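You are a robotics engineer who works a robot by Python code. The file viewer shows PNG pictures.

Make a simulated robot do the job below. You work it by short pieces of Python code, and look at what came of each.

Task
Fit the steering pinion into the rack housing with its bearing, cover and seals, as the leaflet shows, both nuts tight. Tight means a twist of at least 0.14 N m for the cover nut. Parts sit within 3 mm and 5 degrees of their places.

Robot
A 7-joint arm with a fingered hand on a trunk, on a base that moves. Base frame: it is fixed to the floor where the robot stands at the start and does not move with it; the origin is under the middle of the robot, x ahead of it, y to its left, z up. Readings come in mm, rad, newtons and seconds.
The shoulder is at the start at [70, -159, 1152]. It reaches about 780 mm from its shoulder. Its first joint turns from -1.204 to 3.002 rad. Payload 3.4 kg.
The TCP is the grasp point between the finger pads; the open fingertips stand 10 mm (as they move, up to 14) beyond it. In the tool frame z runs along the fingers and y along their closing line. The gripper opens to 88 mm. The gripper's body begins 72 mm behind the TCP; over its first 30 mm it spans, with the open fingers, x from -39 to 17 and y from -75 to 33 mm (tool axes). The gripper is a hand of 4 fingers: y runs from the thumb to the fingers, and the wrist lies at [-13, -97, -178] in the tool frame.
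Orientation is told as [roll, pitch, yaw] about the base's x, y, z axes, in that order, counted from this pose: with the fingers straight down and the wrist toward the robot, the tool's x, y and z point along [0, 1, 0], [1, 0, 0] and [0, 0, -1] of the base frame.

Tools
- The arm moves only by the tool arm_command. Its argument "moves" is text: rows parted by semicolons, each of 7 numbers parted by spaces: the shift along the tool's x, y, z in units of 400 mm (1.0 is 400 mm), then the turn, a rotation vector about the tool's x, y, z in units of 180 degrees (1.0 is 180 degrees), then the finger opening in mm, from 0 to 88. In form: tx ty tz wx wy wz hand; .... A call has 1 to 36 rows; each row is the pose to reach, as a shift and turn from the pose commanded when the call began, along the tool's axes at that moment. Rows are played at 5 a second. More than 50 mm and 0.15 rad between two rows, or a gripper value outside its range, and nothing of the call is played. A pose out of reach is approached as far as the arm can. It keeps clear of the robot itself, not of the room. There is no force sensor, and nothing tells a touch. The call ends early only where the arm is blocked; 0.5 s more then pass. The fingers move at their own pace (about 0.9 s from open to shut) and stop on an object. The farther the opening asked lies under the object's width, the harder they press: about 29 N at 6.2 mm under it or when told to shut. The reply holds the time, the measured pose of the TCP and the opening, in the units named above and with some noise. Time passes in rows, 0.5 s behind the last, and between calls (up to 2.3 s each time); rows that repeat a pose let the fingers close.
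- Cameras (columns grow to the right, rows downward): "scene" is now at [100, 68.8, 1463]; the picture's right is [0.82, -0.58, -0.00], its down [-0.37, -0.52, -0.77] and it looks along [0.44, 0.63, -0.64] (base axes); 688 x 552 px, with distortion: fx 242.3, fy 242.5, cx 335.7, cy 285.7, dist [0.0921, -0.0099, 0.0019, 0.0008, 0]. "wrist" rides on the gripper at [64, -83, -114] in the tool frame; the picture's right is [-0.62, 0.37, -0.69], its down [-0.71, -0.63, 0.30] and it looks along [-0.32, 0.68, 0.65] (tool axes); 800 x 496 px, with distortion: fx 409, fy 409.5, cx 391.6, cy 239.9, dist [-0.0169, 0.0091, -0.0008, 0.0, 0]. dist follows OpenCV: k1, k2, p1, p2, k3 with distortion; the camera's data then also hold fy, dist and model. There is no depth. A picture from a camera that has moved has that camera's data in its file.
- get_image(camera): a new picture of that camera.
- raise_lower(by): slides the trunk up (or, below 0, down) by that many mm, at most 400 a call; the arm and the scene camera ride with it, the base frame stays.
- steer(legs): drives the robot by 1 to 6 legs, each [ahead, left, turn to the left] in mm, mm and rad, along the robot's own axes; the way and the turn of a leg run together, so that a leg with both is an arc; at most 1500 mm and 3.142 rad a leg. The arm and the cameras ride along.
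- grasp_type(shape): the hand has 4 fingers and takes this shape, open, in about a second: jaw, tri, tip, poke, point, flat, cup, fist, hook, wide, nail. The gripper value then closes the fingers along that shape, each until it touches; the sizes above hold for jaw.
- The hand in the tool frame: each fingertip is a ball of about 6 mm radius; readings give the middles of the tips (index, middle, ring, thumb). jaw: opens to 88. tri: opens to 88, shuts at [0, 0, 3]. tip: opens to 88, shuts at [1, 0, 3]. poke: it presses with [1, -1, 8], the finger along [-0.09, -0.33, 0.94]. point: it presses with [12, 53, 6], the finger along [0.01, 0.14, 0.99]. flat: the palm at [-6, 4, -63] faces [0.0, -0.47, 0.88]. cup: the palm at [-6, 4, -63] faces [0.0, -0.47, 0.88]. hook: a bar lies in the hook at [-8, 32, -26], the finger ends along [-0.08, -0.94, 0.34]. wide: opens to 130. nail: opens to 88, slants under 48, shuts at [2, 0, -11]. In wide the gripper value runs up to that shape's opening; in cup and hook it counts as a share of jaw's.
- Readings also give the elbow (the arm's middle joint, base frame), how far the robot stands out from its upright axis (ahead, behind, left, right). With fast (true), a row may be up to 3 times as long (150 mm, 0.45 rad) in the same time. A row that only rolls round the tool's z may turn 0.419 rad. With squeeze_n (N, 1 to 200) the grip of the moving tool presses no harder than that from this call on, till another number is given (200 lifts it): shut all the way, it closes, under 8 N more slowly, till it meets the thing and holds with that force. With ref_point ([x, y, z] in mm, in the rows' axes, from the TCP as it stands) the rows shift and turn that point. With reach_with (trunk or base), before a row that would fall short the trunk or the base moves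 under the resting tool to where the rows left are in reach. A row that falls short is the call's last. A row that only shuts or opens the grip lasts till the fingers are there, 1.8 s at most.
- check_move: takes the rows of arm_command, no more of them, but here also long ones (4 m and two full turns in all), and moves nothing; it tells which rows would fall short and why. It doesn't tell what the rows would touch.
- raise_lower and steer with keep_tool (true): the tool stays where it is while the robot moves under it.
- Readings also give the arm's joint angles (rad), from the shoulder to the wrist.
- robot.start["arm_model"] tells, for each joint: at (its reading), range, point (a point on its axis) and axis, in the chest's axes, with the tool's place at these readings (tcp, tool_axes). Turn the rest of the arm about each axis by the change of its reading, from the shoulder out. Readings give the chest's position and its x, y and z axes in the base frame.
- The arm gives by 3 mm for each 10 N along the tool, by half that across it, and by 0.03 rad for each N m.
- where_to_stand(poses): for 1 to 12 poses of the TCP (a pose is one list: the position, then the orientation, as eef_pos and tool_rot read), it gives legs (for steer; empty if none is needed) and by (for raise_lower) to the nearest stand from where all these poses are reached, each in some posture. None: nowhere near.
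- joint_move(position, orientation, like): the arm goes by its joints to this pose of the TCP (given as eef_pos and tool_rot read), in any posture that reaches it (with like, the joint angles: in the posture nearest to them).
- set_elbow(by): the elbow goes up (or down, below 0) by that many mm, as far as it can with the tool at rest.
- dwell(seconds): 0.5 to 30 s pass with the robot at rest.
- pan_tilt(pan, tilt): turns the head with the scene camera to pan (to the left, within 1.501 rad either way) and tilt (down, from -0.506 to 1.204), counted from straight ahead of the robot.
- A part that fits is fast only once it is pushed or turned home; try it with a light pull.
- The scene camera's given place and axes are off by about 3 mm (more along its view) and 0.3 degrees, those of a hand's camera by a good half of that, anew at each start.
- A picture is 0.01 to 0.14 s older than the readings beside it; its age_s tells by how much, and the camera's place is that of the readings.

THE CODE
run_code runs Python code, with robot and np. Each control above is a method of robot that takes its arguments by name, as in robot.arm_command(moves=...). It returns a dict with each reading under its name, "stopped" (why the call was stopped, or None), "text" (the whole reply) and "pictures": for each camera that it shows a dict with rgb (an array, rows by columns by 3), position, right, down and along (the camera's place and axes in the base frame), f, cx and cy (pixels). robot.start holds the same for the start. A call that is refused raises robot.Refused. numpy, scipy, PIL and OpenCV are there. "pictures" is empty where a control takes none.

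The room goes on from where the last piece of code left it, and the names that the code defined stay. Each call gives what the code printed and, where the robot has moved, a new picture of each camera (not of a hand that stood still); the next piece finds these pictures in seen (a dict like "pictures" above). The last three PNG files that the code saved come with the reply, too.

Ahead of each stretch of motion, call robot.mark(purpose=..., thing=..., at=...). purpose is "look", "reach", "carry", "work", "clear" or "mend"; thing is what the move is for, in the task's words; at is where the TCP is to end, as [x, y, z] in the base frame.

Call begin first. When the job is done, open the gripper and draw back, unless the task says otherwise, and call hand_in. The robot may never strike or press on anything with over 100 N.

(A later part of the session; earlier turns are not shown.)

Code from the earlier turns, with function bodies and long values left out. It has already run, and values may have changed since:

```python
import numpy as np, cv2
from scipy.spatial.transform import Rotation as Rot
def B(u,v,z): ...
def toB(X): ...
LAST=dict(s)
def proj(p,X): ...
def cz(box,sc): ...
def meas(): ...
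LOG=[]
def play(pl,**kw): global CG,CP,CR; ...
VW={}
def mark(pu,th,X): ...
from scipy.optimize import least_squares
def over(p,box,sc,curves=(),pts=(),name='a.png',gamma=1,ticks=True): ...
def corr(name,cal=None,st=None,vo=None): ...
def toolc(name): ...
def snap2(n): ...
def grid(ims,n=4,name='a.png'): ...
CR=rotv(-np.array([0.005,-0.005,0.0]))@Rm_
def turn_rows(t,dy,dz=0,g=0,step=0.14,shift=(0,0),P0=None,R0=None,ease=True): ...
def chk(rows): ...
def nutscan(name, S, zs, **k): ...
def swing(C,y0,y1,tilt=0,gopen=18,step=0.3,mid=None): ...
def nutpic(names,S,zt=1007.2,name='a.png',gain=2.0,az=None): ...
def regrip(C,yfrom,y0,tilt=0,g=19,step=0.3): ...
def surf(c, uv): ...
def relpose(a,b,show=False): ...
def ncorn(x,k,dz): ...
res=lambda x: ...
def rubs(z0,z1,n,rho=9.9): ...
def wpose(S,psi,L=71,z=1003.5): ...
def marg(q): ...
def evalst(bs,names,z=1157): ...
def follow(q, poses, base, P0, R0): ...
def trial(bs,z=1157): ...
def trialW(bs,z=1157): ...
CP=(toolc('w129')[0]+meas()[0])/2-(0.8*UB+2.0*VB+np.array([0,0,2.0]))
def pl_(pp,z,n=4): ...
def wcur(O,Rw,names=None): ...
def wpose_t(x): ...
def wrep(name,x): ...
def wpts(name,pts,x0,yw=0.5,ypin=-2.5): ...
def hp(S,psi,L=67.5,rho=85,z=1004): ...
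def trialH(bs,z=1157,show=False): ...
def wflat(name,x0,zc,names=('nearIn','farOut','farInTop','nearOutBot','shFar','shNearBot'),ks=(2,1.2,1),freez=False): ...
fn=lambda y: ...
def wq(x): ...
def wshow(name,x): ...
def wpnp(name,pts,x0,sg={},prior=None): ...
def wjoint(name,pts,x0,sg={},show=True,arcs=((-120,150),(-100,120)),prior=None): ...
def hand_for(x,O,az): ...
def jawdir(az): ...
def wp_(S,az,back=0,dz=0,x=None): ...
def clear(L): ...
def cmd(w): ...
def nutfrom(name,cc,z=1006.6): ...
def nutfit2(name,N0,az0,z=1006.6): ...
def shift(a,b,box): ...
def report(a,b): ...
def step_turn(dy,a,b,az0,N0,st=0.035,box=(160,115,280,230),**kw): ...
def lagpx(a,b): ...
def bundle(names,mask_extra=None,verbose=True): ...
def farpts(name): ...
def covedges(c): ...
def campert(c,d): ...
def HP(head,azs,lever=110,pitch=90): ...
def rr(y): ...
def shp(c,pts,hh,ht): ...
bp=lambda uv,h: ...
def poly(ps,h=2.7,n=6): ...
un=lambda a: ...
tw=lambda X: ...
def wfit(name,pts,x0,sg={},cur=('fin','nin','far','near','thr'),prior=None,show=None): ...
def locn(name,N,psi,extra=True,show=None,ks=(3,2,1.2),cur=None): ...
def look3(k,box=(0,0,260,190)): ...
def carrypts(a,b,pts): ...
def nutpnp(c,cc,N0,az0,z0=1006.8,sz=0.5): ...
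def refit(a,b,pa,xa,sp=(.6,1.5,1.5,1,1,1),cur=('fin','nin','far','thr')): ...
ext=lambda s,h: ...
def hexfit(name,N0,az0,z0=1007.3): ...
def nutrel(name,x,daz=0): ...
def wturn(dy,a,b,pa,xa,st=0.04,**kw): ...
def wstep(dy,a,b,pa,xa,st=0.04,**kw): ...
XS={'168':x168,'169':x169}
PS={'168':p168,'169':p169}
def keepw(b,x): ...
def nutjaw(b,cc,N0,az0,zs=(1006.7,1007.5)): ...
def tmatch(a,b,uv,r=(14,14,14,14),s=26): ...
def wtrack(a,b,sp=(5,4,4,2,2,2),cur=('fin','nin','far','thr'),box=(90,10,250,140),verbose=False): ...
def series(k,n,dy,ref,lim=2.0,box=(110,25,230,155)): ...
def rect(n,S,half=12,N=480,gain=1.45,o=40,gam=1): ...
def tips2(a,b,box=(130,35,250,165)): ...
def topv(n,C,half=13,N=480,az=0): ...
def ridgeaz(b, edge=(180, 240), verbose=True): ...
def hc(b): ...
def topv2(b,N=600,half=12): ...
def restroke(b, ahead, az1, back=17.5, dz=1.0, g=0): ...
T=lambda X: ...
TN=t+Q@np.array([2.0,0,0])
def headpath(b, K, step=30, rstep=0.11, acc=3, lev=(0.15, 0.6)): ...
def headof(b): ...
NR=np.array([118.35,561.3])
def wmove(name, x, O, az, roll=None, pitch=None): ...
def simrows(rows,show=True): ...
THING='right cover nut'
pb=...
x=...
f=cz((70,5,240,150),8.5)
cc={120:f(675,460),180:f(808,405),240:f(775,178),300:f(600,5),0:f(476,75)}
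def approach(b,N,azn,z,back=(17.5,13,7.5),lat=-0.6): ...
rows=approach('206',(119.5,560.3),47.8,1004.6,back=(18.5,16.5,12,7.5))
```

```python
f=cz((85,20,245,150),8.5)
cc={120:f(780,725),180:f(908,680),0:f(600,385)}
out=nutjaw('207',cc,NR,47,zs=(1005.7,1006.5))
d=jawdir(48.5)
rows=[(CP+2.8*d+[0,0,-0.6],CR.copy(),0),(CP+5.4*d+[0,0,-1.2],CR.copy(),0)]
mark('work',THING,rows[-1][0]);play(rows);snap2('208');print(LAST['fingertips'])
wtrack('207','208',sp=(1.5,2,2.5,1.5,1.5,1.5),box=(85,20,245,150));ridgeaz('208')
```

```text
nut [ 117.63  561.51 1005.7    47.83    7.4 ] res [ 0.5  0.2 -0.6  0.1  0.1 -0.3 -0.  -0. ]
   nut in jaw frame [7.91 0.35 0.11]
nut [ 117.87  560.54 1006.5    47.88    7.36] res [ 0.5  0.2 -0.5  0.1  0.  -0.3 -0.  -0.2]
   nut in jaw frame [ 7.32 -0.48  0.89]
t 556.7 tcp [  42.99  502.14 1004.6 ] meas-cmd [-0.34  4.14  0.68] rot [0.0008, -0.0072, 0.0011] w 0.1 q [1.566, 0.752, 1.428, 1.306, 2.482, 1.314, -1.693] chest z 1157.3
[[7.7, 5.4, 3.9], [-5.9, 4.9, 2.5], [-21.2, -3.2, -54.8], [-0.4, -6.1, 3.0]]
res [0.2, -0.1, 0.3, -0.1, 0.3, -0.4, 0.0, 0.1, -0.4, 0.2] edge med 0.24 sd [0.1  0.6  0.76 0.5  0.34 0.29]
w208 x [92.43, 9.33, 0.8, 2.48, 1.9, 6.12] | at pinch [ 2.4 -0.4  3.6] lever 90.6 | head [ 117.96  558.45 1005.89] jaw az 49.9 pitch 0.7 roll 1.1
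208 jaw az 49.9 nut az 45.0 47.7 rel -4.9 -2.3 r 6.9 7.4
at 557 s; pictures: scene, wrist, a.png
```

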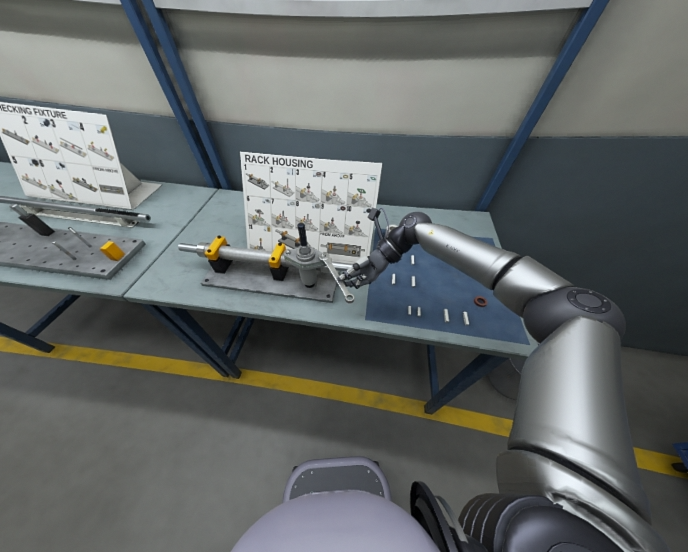

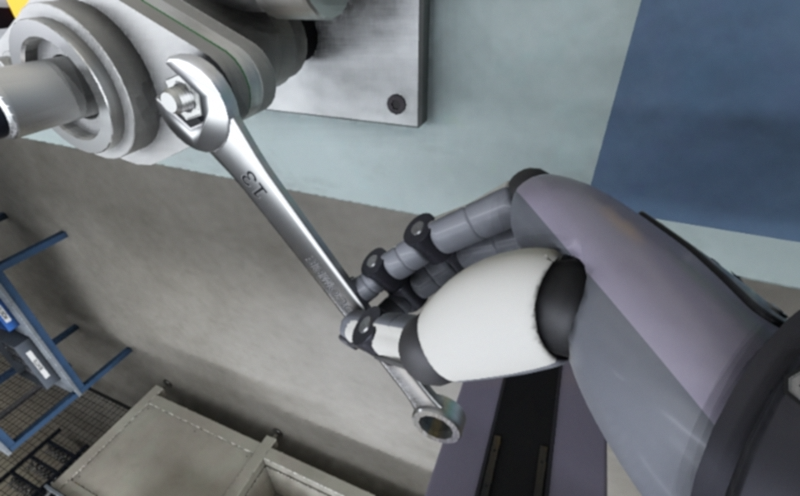

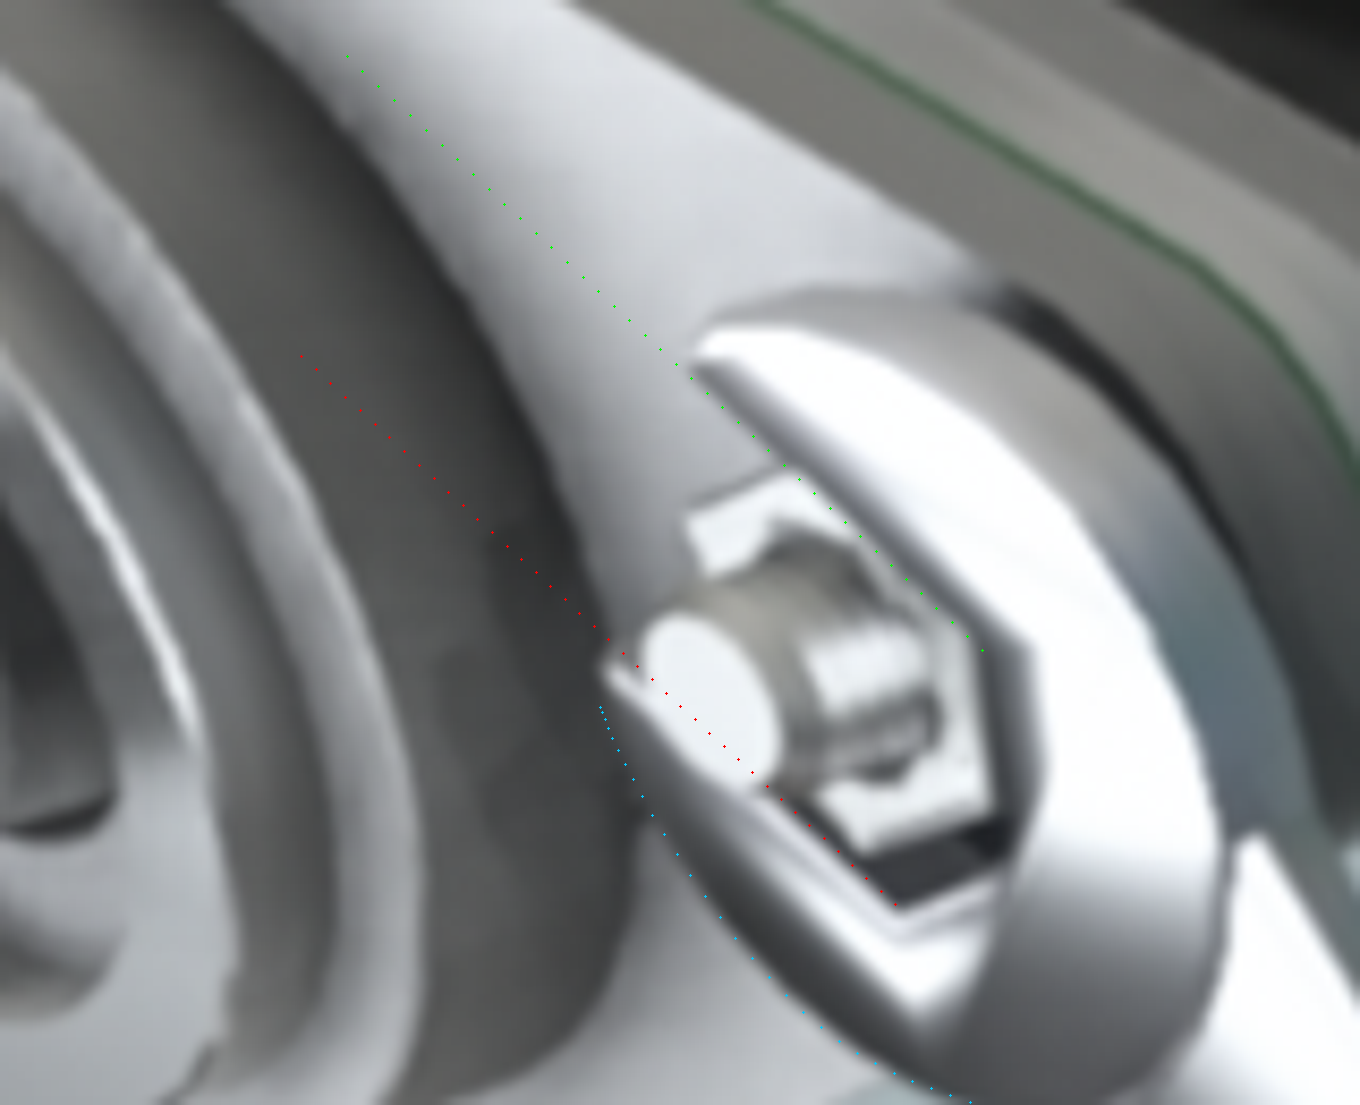

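```python
def protr(name,cc,uv,N,az,z0=1005.8):
    c=corr(name);y=nutpnp(c,cc,N,az,z0=z0,sz=0.05)
    o=least_squares(lambda z:proj(c,B(y[0],y[1],z[0]))[0]-uv,[1012]);print('protrusion %.2f'%(o.x[0]-y[2]),o.fun.round(1))
f=cz((70,5,240,150),8.5)
protr('w206',{120:f(675,460),180:f(808,405),240:f(775,178),300:f(600,5),0:f(476,75)},f(495,260),NR,47)
f=cz((85,20,245,150),8.5)
protr('w197',{120:f(700,492),180:f(826,445),300:f(632,65),0:f(510,132)},f(535,308),(119,657),-1)
grid([over(corr('w206'),(110,5,200,75),7.5,name=None),over(corr('w197'),(125,15,215,85),7.5,name=None)],2)
```

```text
nut [ 119.48  560.55 1005.8    47.81    7.35] res [ 0.4  0.3 -0.4  0.2 -0.3 -0.1  0.3 -0.2  0.1 -0.2 -0.  -0.2]
protrusion 5.80 [0.1 0.6]
nut [ 118.43  656.76 1005.8    -1.31    7.34] res [ 0.1  0.6 -0.5 -0.1  0.1 -0.2  0.3 -0.2 -0.  -0.2]
protrusion 5.51 [0.2 0.8]
at 557 s; pictures: a.png
```

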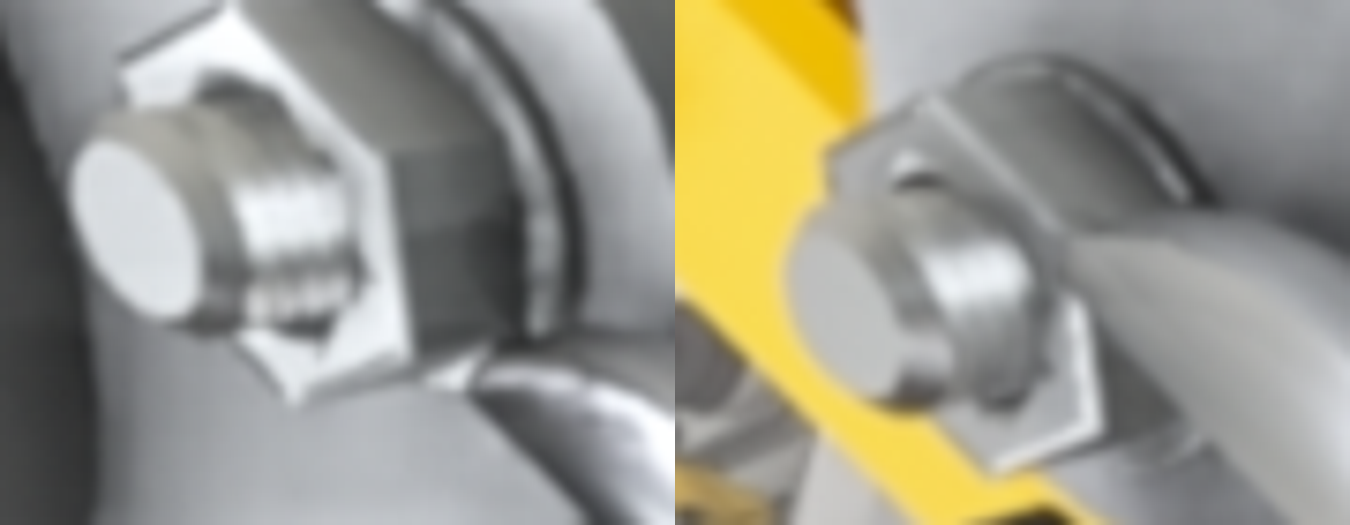

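```python
def series2(k,n,dy,ref,off0,box=(110,25,230,155),laglim=2.6,lim=2.2):
    for i in range(n):
        a,b=str(k),str(k+1);rows=turn_rows(TN,dy,step=0.045);mark('work',THING,rows[-1][0]);r=play(rows);snap2(b);k+=1
        wtrack(a,b,sp=(1,2,3.5,1.5,2.5,1.5),box=None);dx=XS[b]-XS[ref];P,R=toolc('w'+b);Pm=np.array(LAST['eef_pos'])
        lag=-(CR.T@((P+Pm)/2-CP-off0))[2];print('   change',dx.round(2),'lag %.1f'%lag);ridgeaz(b)
        if r.get('stopped') or lag>laglim or abs(dx[2])>lim+0.4 or abs(dx[4])>lim or abs(dx[1])>4 or abs(dx[0])>2.5: break
    grid([over(corr('w'+k_),(320,245,440,375),5.4,name=None,gamma=0.6) for k_ in (ref,b)]+[over(corr('w'+k_),box,5.4,name=None) for k_ in (ref,b)],2)
    return k
OFF0=np.mean([toolc('w'+b)[0]-VW['w'+b]['CP'] for b in ('206','207','208')],0);print(OFF0,toB(CP+OFF0)-toB(CP))
t,Q=wq(XS['208']);TN=t+Q@np.array([2.0,0,0])
k=series2(208,8,-8,'208',OFF0)
```

```text
[-1.43  4.41 -0.21] [ 0.2   4.63 -0.21]
t 558.8 tcp [  37.35  515.34 1004.3 ] meas-cmd [1.34 6.32 0.38] rot [0.0016, -0.0055, 0.0099] w 0.1 q [1.581, 0.827, 1.412, 1.478, 2.454, 1.133, -1.545] chest z 1157.3
res [-0.2, 0.2, -0.2, 0.2, -0.3, 0.1, 0.1, 0.0, 0.2, -0.0] edge med 0.24 sd [0.09 0.46 0.61 0.4  0.3  0.24]
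w209 x [92.24, 9.3, -0.34, 2.1, 2.44, 6.01] | at pinch [ 2.4 -0.2  3.3] lever 90.4 | head [ 117.78  559.23 1005.88] jaw az 41.6 pitch 0.9 roll 1.3
   change [-0.19 -0.03 -1.14 -0.38  0.54 -0.1 ] lag -0.6
209 jaw az 41.6 nut az 36.6 42.8 rel -5.0 1.2 r 7.6 7.7
t 560.1 tcp [  30.42  526.25 1004.3 ] meas-cmd [0.13 5.29 0.38] rot [0.0039, -0.0048, 0.0087] w 0.1 q [1.606, 0.885, 1.379, 1.634, 2.398, 0.946, -1.381] chest z 1157.3
res [-0.1, -0.0, -0.0, 0.0, -0.1, -0.2, 0.1, 0.0, -0.1, 0.3] edge med 0.21 sd [0.09 0.41 0.55 0.39 0.28 0.23]
w210 x [92.32, 8.68, -1.02, 1.92, 2.64, 5.85] | at pinch [ 2.4 -0.6  3. ] lever 90.5 | head [ 118.18  558.32 1006.99] jaw az 33.4 pitch 1.1 roll 1.3
   change [-0.11 -0.65 -1.82 -0.56  0.74 -0.27] lag -0.2
210 jaw az 33.4 nut az 28.8 34.7 rel -4.6 1.3 r 7.6 7.7
t 561.5 tcp [  25.52  538.   1004.7 ] meas-cmd [-0.78  4.43  0.78] rot [0.0067, -0.0048, 0.0056] w 0.1 q [1.648, 0.918, 1.325, 1.766, 2.314, 0.764, -1.187] chest z 1156.6
res [0.1, -0.2, 0.3, 0.1, 0.3, -0.4, -2.2, -3.0, -0.1, 1.0] edge med 0.17 sd [0.1  0.47 0.62 0.44 0.31 0.34]
w211 x [92.42, 9.0, -0.87, 2.55, 2.42, 6.35] | at pinch [ 2.4 -1.1  2.7] lever 90.7 | head [ 116.63  559.3  1005.66] jaw az 25.8 pitch 0.6 roll 0.4
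   change [-0.01 -0.33 -1.67  0.07  0.52  0.23] lag -0.3
211 jaw az 25.8 nut az 25.7 26.0 rel -0.1 0.2 r 7.5 7.5
t 563.1 tcp [  24.66  551.13 1003.4 ] meas-cmd [ 0.56  4.52 -0.52] rot [0.0071, -0.0097, 0.0023] w 0.1 q [1.73, 0.92, 1.227, 1.883, 2.171, 0.579, -0.925] chest z 1156.6
res [-0.2, 0.0, -0.2, 0.1, -0.3, 0.2, -0.1, 0.0, 0.2, 0.1] edge med 0.17 sd [0.09 0.4  0.53 0.39 0.28 0.22]
w212 x [92.58, 9.46, -0.32, 2.16, 1.96, 6.64] | at pinch [ 2.4 -1.1  2.6] lever 90.8 | head [ 117.11  558.88 1005.95] jaw az 18.0 pitch 0.5 roll 0.9
   change [ 0.15  0.13 -1.12 -0.32  0.06  0.52] lag 0.2
212 jaw az 18.0 nut az 14.3 19.3 rel -3.7 1.3 r 7.6 7.5
t 564.5 tcp [  24.54  563.98 1004.2 ] meas-cmd [0.81 4.14 0.28] rot [0.007, -0.0006, 0.0089] w 0.1 q [1.881, 0.86, 1.044, 1.965, 2.018, 0.384, -0.609] chest z 1157.0
res [-0.2, 0.1, -0.2, -0.0, -0.0, 0.2] edge med 0.22 sd [0.19 0.64 0.83 0.5  0.39 0.32]
w213 x [92.9, 8.74, -0.34, 1.91, 1.99, 5.95] | at pinch [ 2.4 -0.7  2.7] lever 91.0 | head [ 117.49  558.19 1006.95] jaw az 10.1 pitch 0.9 roll 1.0
   change [ 0.47 -0.59 -1.14 -0.57  0.09 -0.17] lag 1.0
213 jaw az 10.1 nut az 3.4 25.3 rel -6.7 15.2 r 7.6 5.4
t 566.0 tcp [  23.64  577.02 1003.7 ] meas-cmd [-1.56  4.03 -0.22] rot [0.0035, -0.0007, 0.0083] w 0.1 q [2.189, 0.616, 0.665, 2.032, 1.707, 0.056, 0.012] chest z 1157.0
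res [-19.7, -21.9, 0.2, 1.0, 0.2, 0.3, -4.4, 7.7, 0.2, 0.1] edge med 0.26 sd [0.17 0.63 0.83 0.51 0.41 0.29]
w214 x [92.81, 7.74, 0.42, 2.03, 1.43, 5.32] | at pinch [ 2.4 -0.7  2.5] lever 90.8 | head [ 116.61  558.29 1006.45] jaw az 2.7 pitch 1.4 roll 1.1
   change [ 0.38 -1.6  -0.38 -0.45 -0.47 -0.8 ] lag 1.7
214 jaw az 2.7 nut az -5.4 17.7 rel -8.1 14.9 r 7.6 5.5
t 567.5 tcp [  26.4   589.01 1004.1 ] meas-cmd [-2.09  3.2   0.18] rot [0.0045, -0.0071, -0.0008] w 0.1 q [2.429, 0.159, 0.356, 2.077, 2.213, -0.347, -0.03] chest z 1156.8
res [-0.0, 0.0, 0.0, 0.2, -0.0, 0.1] edge med 0.38 sd [0.12 0.5  0.68 0.44 0.33 0.26]
w215 x [92.57, 9.19, 2.85, 2.08, -0.04, 6.16] | at pinch [ 2.4 -0.5  2.6] lever 90.7 | head [ 117.42  560.34 1006.6 ] jaw az -4.3 pitch 0.7 roll 0.9
   change [ 0.14 -0.14  2.05 -0.39 -1.94  0.04] lag 2.1
215 jaw az -4.3 nut az -11.3 12.0 rel -7.0 16.3 r 7.6 5.8
t 569.2 tcp [  30.76  599.55 1003.7 ] meas-cmd [-2.78  1.51 -0.22] rot [0.0036, -0.0066, -0.0022] w 0.1 q [2.484, -0.049, 0.33, 2.089, 2.506, -0.443, -0.021] chest z 1156.8
res [0.1, 0.2, -0.0, 0.1, 0.1, 0.1, -5.6, -6.1, 0.1, 0.2] edge med 0.25 sd [0.09 0.4  0.55 0.39 0.28 0.23]
w216 x [92.63, 8.58, 3.91, 2.13, -0.86, 5.8] | at pinch [ 2.4 -0.6  2.4] lever 90.7 | head [ 116.5   561.75 1007.25] jaw az -11.4 pitch 1.1 roll 1.0
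   change [ 0.2  -0.75  3.11 -0.34 -2.76 -0.32] lag 3.3
216 jaw az -11.4 nut az -20.2 3.2 rel -8.8 14.7 r 7.6 5.7
at 569 s; pictures: scene, wrist, a.png
```

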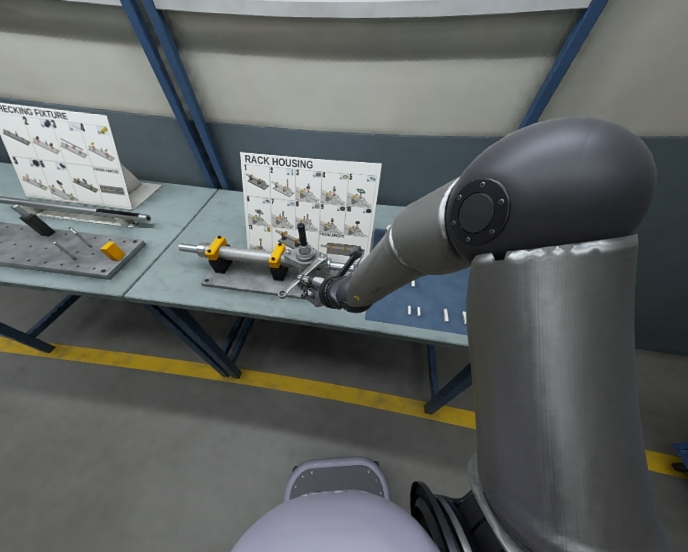

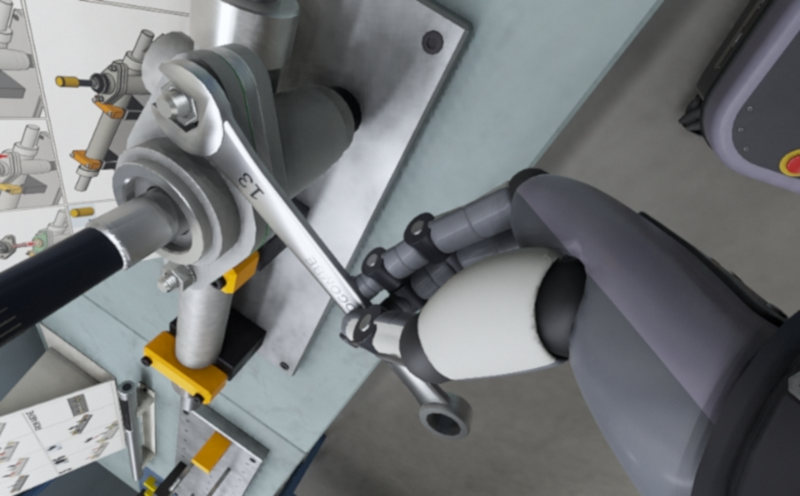

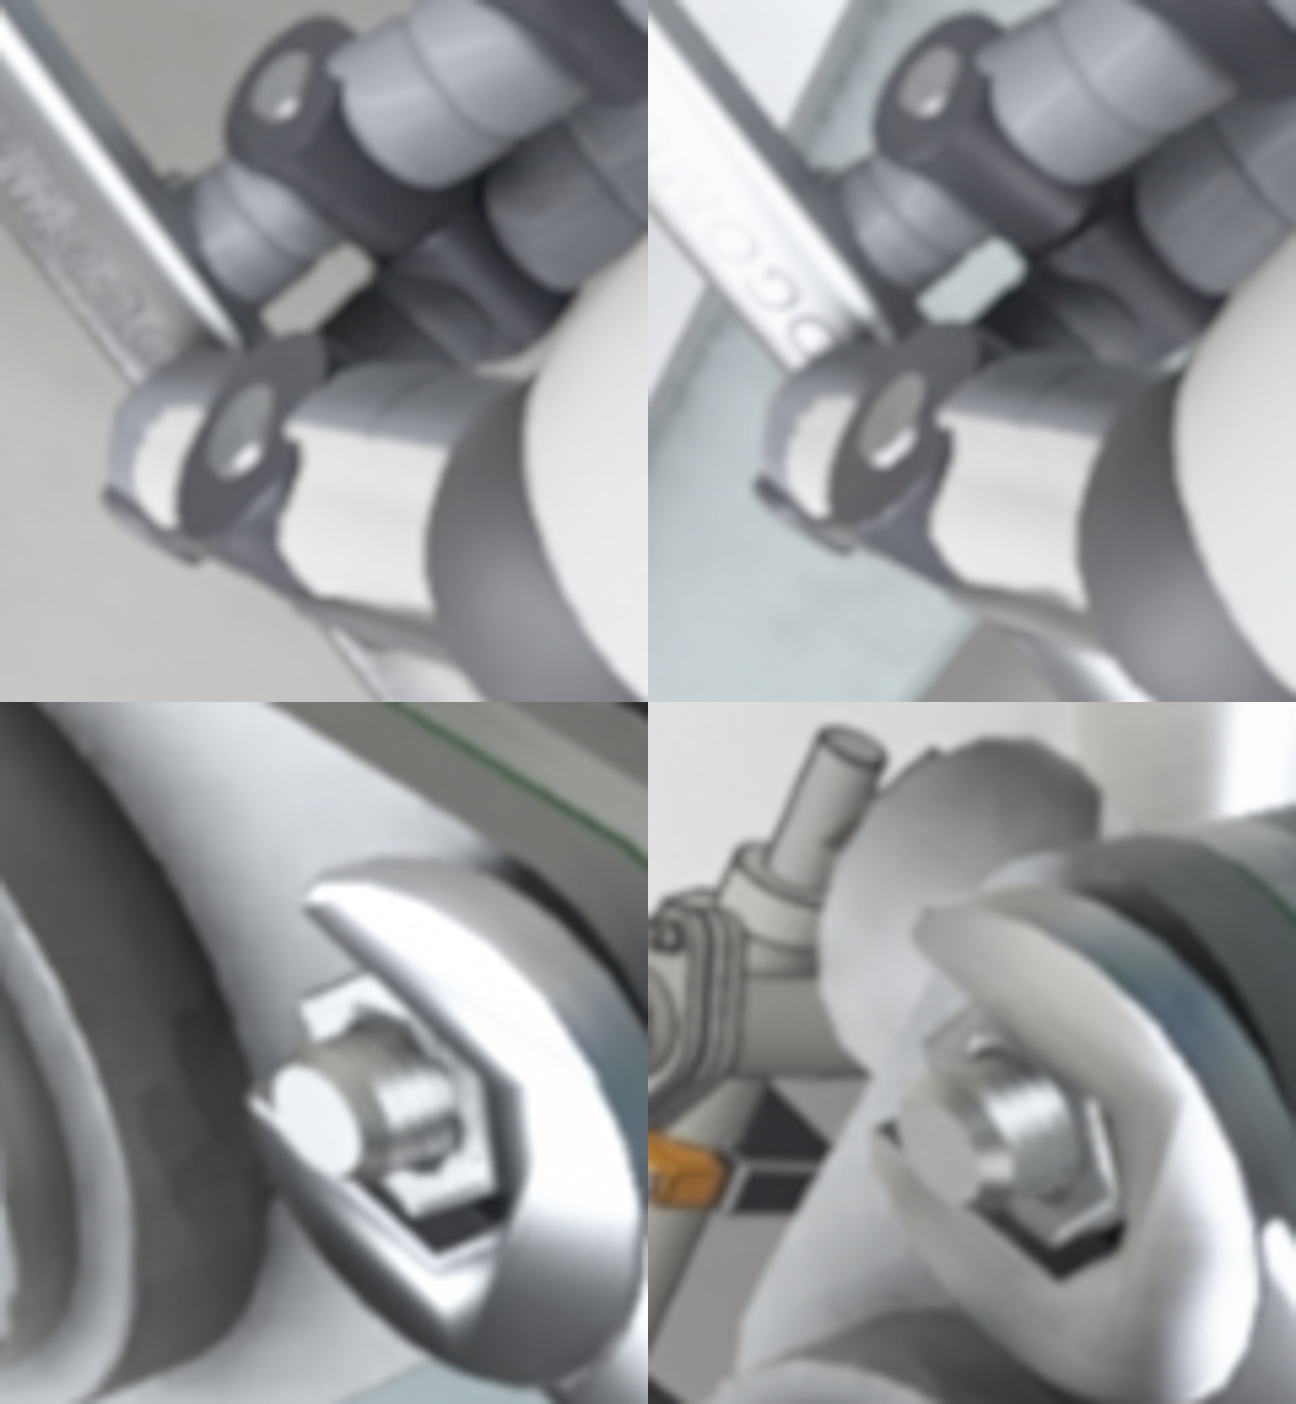

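```python
grid([over(corr('w'+k_),(145,70,215,140),6.4,name=None) for k_ in ('211','212','213','214','215','216')],3)
print(LAST['fingertips'],LAST['elbow'])
for b in range(208,217):
    P,R=toolc('w%d'%b);v=VW['w%d'%b];print(b,(toB(P)-toB(v['CP'])).round(1),np.degrees(Rot.from_matrix(R@v['CR'].T).as_rotvec()).round(2))
```

```text
[[8.1, 5.8, 3.7], [-8.1, 4.8, 3.3], [-21.2, -3.2, -54.8], [0.4, -4.6, 1.3]] [225.5, 331.9, 1362.9]
208 [0.8 4.1 0.5] [ 0.03 -0.41  0.05]
209 [0.6 5.3 0.2] [ 0.09 -0.4   0.32]
210 [1.  4.9 0.6] [ 0.22 -0.29  0.28]
211 [-0.2  5.3 -0.5] [ 0.4  -0.22  0.42]
212 [ 0.3  4.4 -0.1] [ 0.42 -0.49  0.24]
213 [0.6 3.2 0.7] [ 0.38 -0.18  0.36]
214 [-0.1  2.2 -0.5] [ 0.15 -0.12  0.36]
215 [0.2 2.4 0.8] [ 0.33 -0.41 -0.05]
216 [-1.5  2.8  0.9] [ 0.2  -0.48 -0.07]
at 569 s; pictures: a.png
```

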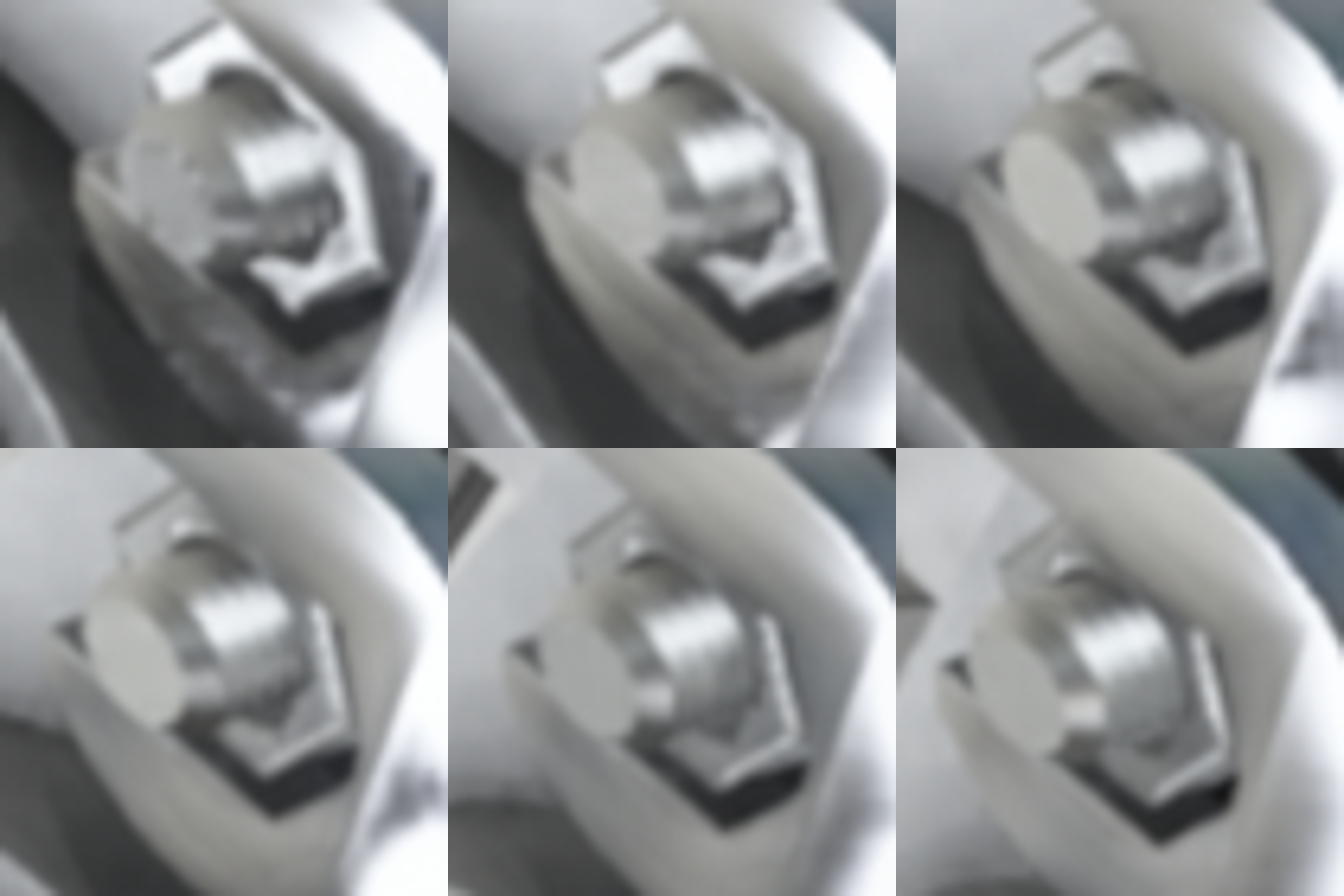

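```python
def series2(k,n,dy,ref,off0,box=(110,25,230,155),laglim=2.6,lim=2.2,dz=0):
    for i in range(n):
        a,b=str(k),str(k+1);rows=turn_rows(TN,dy,step=0.045,dz=dz if i==0 else 0);mark('work',THING,rows[-1][0]);r=play(rows);snap2(b);k+=1
        wtrack(a,b,sp=(1,2,3.5,1.5,2.5,1.5),box=None);dx=XS[b]-XS[ref];P,R=toolc('w'+b);Pm=np.array(LAST['eef_pos'])
        lag=-(CR.T@((P+Pm)/2-CP-off0))[2];print('   change',dx.round(2),'lag %.1f'%lag,LAST['fingertips'])
        if r.get('stopped') or lag>laglim or abs(dx[2])>lim+0.4 or abs(dx[4])>lim or abs(dx[1])>4 or abs(dx[0])>2.5: break
    grid([over(corr('w'+k_),(320,245,440,375),5.4,name=None,gamma=0.6) for k_ in (ref,b)]+[over(corr('w'+k_),box,5.4,name=None) for k_ in (ref,b)],2)
    return k
OFF1=(toolc('w216')[0]+np.array(LAST['eef_pos']))/2-CP
k=series2(216,1,-3,'216',OFF1,dz=-0.7)
```

```text
t 570.5 tcp [  33.4   605.19 1003.2 ] meas-cmd [-2.47  2.75 -0.02] rot [0.0021, -0.0072, 0.0041] w 0.1 q [2.499, -0.119, 0.332, 2.084, 2.601, -0.459, -0.007] chest z 1156.9
res [-0.0, 0.2, 0.0, 0.2, -0.0, 0.0, -2.5, -2.9, 0.1, 0.2] edge med 0.26 sd [0.09 0.41 0.57 0.41 0.29 0.22]
w217 x [92.67, 7.94, 2.92, 1.76, -0.29, 5.46] | at pinch [ 2.4 -0.7  2.3] lever 90.7 | head [ 115.81  561.24 1006.41] jaw az -14.9 pitch 1.4 roll 1.4
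   change [ 0.04 -0.65 -1.   -0.37  0.57 -0.34] lag -0.6 [[8.1, 5.8, 3.7], [-8.1, 4.8, 3.3], [-21.2, -3.2, -54.8], [0.0, -5.7, 2.1]]
at 571 s; pictures: scene, wrist, a.png
```

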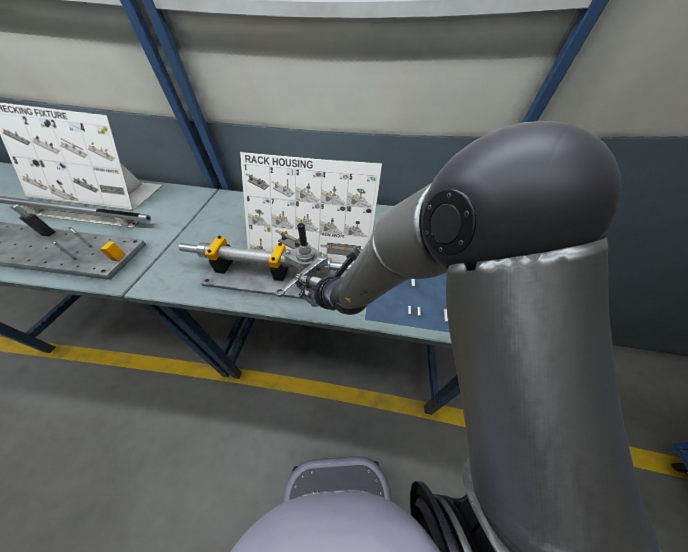

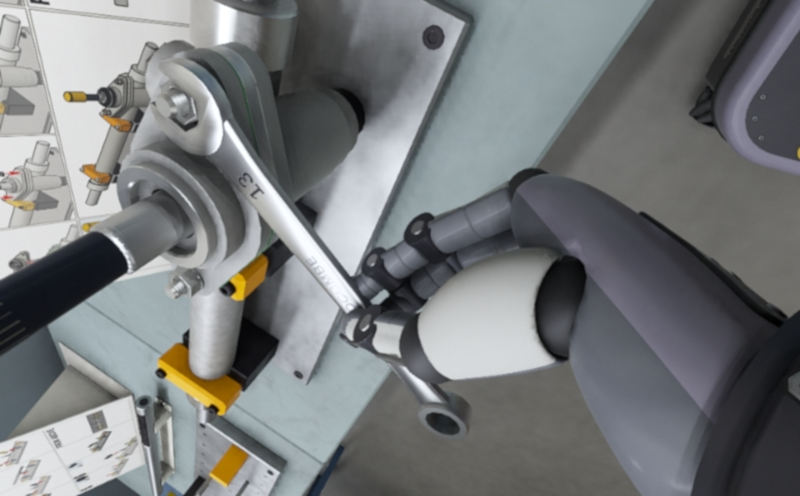

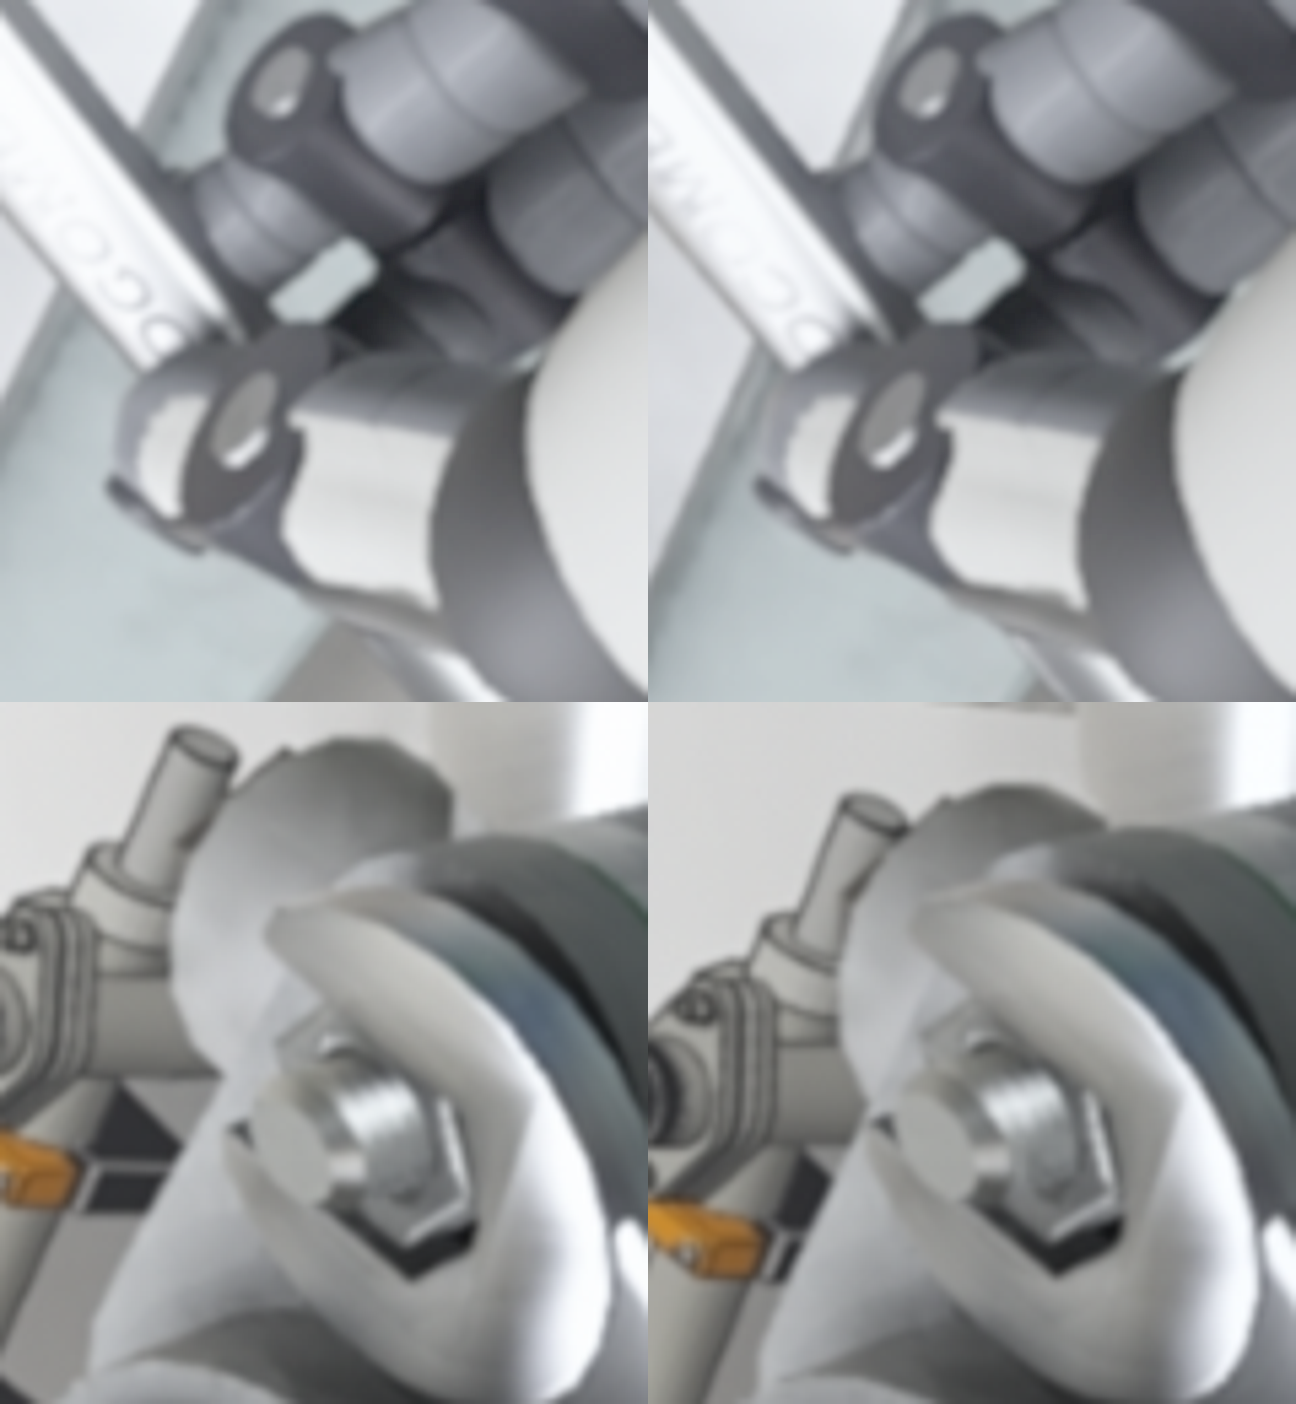

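```python
k=series2(217,2,-5,'217',OFF1,dz=-0.5)
```

```text
t 571.6 tcp [  36.91  611.45 1002.5 ] meas-cmd [-3.33  2.   -0.22] rot [0.0012, -0.0058, 0.0053] w 0.1 q [2.524, -0.216, 0.337, 2.07, 2.738, -0.464, 0.024] chest z 1156.4
res [0.1, 0.2, 0.1, 0.2, 0.0, -0.1, -2.5, -2.8, 0.0, 0.1] edge med 0.22 sd [0.09 0.42 0.59 0.4  0.3  0.23]
w218 x [92.55, 7.17, 2.86, 1.82, -0.62, 5.13] | at pinch [ 2.4 -0.9  1.7] lever 90.5 | head [ 114.54  560.36 1007.04] jaw az -19.4 pitch 1.6 roll 1.3
   change [-0.12 -0.77 -0.06  0.06 -0.33 -0.33] lag 0.9 [[8.1, 5.8, 3.7], [-6.9, 4.2, 3.1], [-21.2, -3.2, -54.8], [0.7, -5.3, 1.6]]
t 572.4 tcp [  39.97  613.94 1002.  ] meas-cmd [-5.24 -2.13 -0.72] rot [0.0006, -0.0044, 0.0455] w 0.1 q [2.538, -0.272, 0.34, 2.059, 2.815, -0.463, 0.044] chest z 1156.5
res [-0.1, 0.1, -0.1, 0.0, -0.1, 0.1, -0.1, 0.0, 0.1, -0.1] edge med 0.18 sd [0.08 0.39 0.55 0.39 0.28 0.22]
w219 x [92.62, 6.74, 3.71, 2.0, -1.13, 4.83] | at pinch [ 2.4 -0.9  1.8] lever 90.6 | head [ 116.1   560.75 1006.38] jaw az -21.6 pitch 1.9 roll 1.3
   change [-0.04 -1.19  0.79  0.24 -0.84 -0.63] lag 4.8 [[8.1, 5.8, 3.7], [-6.9, 4.2, 3.1], [-21.2, -3.2, -54.8], [0.7, -5.3, 1.6]]
at 572 s; pictures: scene, wrist, a.png
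```

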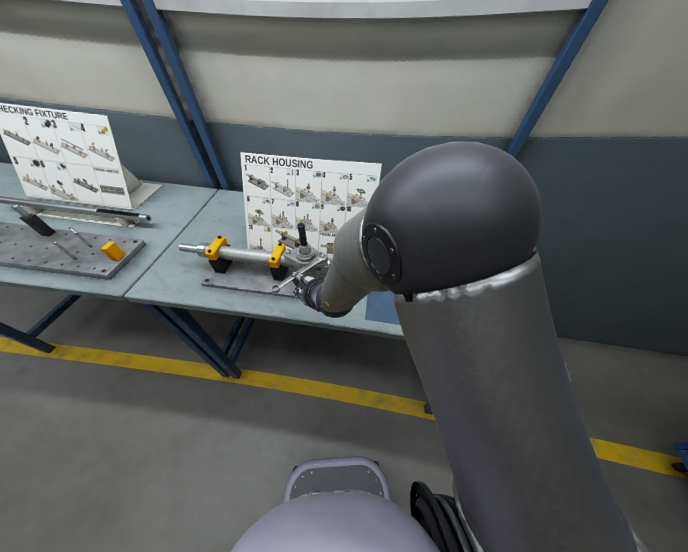

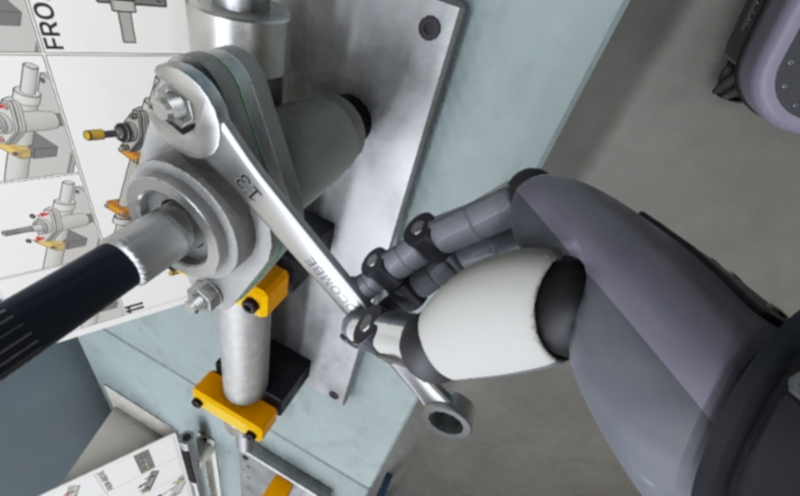

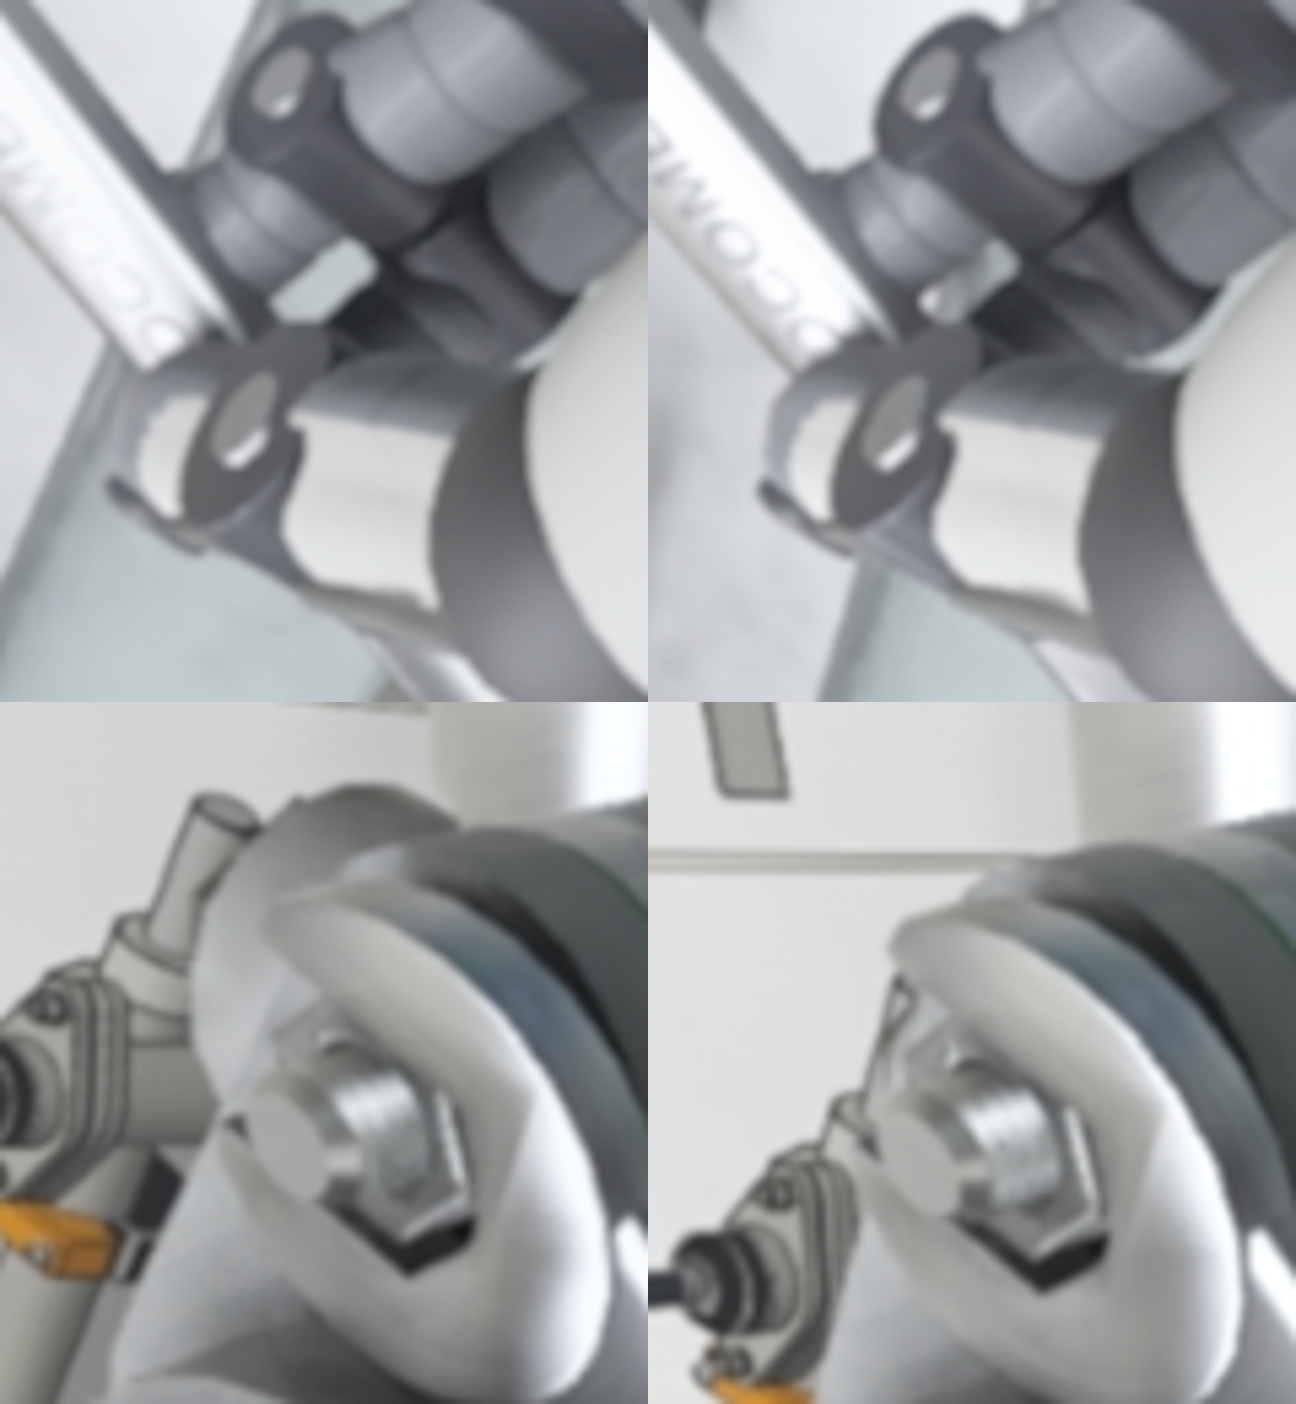

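```python
print(LOG[-1][2]['text']);print(LOG[-1][2]['stopped'])
print([ (j['range']) for j in robot.start['arm_model']['joints']] if 'joints' in robot.start['arm_model'] else robot.start['arm_model'])
print(robot.check_move(moves='0 0 0 0 0 0 0')['text'])
```

```text
t: 572.4
eef_pos: [334.7, 650.7, 1002.0]
tool_rot: [1.122, 1.441, -0.745]
gripper_width: 0.1
shape: tri
fingertips: [[8.1, 5.8, 3.7], [-6.9, 4.2, 3.1], [-21.2, -3.2, -54.8], [0.7, -5.3, 1.6]]
joint angles: [2.538, -0.272, 0.34, 2.059, 2.815, -0.463, 0.044]
elbow: [178.3, 374.7, 1361.1]
out of reach, approached as far as the arm can: row 3 (row 3: the arm would meet the robot's body; short by 4.0 mm and 0.035 rad)
joints allow a turn about the tool's z of: [2.793, 0.0]
trunk travel left (down, up): [-779.0, 61.0]
robot x, y, heading: [-65.7, 304.8, 0.57]
stands out: [544.0, 252.0, 266.0, 254.0]
chest position: [-67.6, 303.1, 1156.5]
chest axes: [[0.8406, 0.5417, 0.0007], [-0.5417, 0.8406, 0.0018], [0.0003, -0.0019, 1.0]]
head pan, tilt: [-0.049, 0.901]
None
{'at': [2.51275, 0.16109, 1.27322, 1.61408, 1.8607, 1.32017, -1.76749], 'range': [[-1.15192, 2.96706], [-0.40143, 2.56563], [-2.56563, 2.56563], [0.03491, 2.51327], [-2.86234, 2.86234], [-2.00713, 2.00713], [-3.00197, 3.00197]], 'point': [[69.5, -91.6, 0.3], [69.5, -158.3, 0.4], [118.2, -171.7, 67.4], [241.1, -176.1, 222.4], [286.3, -90.7, 237.3], [346.3, 98.1, 220.8], [379.5, 98.1, 176.9]], 'axis': [[0.0, -1.0, 0.0004], [0.809, -0.0003, -0.5878], [0.5802, -0.16, 0.7986], [-0.7458, 0.2897, 0.5999], [0.3019, 0.9497, -0.0833], [-0.7822, 0.1968, -0.5911], [0.6028, -0.0004, -0.7979]], 'slides': [False, False, False, False, False, False, False], 'tcp': [443.4, 110.7, 43.1], 'tool_axes': [[0.0013, 1.0, 0.0005], [1.0, -0.0013, 0.0012], [0.0012, 0.0005, -1.0]]}
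every row is in reach
fingertips at the last pose, as now bent (base frame): [[345.0, 657.0, 997.0], [331.0, 661.0, 997.0], [299.0, 610.0, 1006.0], [336.0, 659.0, 1007.0]]
at 572 s; pictures: scene, wrist
```

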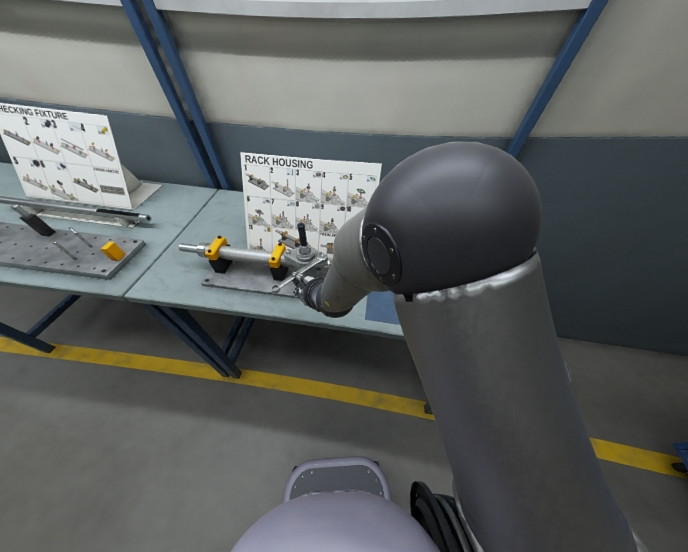

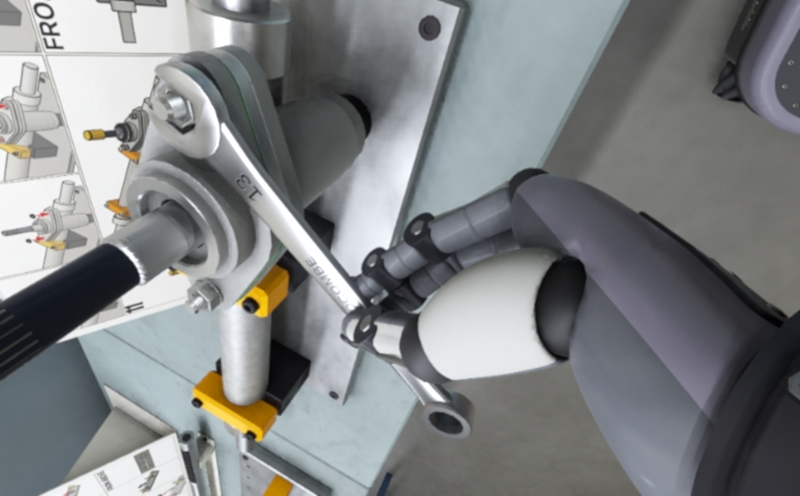

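```python
import re,json
def tipsat(row):
    s=robot.check_move(moves=row)['text'];m=re.search(r'base frame\): (\[\[.*\]\])',s);return np.array(json.loads(m.group(1))) if m else s
T0=tipsat('0 0 0 0 0 0 0');Tz=tipsat('0 0 -0.5 0 0 0 0');Tx=tipsat('-0.5 0 0 0 0 0 0');print(T0,Tz,Tx)
if not isinstance(Tz,str):
    z=-(Tz-T0).mean(0)/200;xx=-(Tx-T0).mean(0)/200;print(z,xx);print(CR[:,2],CR[:,0]);print(meas()[1][:,2],meas()[1][:,0])
ft=np.array(LAST['fingertips']);print((T0-ft@CR.T).mean(0),CP,meas()[0])
```

```text
[[ 345.  657.  997.]
 [ 331.  661.  997.]
 [ 299.  610. 1006.]
 [ 336.  659. 1007.]] [[ 285.  467. 1008.]
 [ 271.  470. 1007.]
 [ 239.  420. 1016.]
 [ 276.  468. 1018.]] [[155. 716. 973.]
 [141. 719. 972.]
 [109. 669. 982.]
 [146. 717. 983.]]
[ 0.3   0.95 -0.05] [ 0.95 -0.29  0.12]
[ 0.34  0.94 -0.06] [ 0.94 -0.33  0.11]
[ 0.29  0.95 -0.06] [ 0.95 -0.29  0.12]
[ 336.15  656.09 1001.99] [ 338.86  654.53 1002.72] [ 334.7  650.7 1002. ]
at 572 s; pictures: scene, wrist
```

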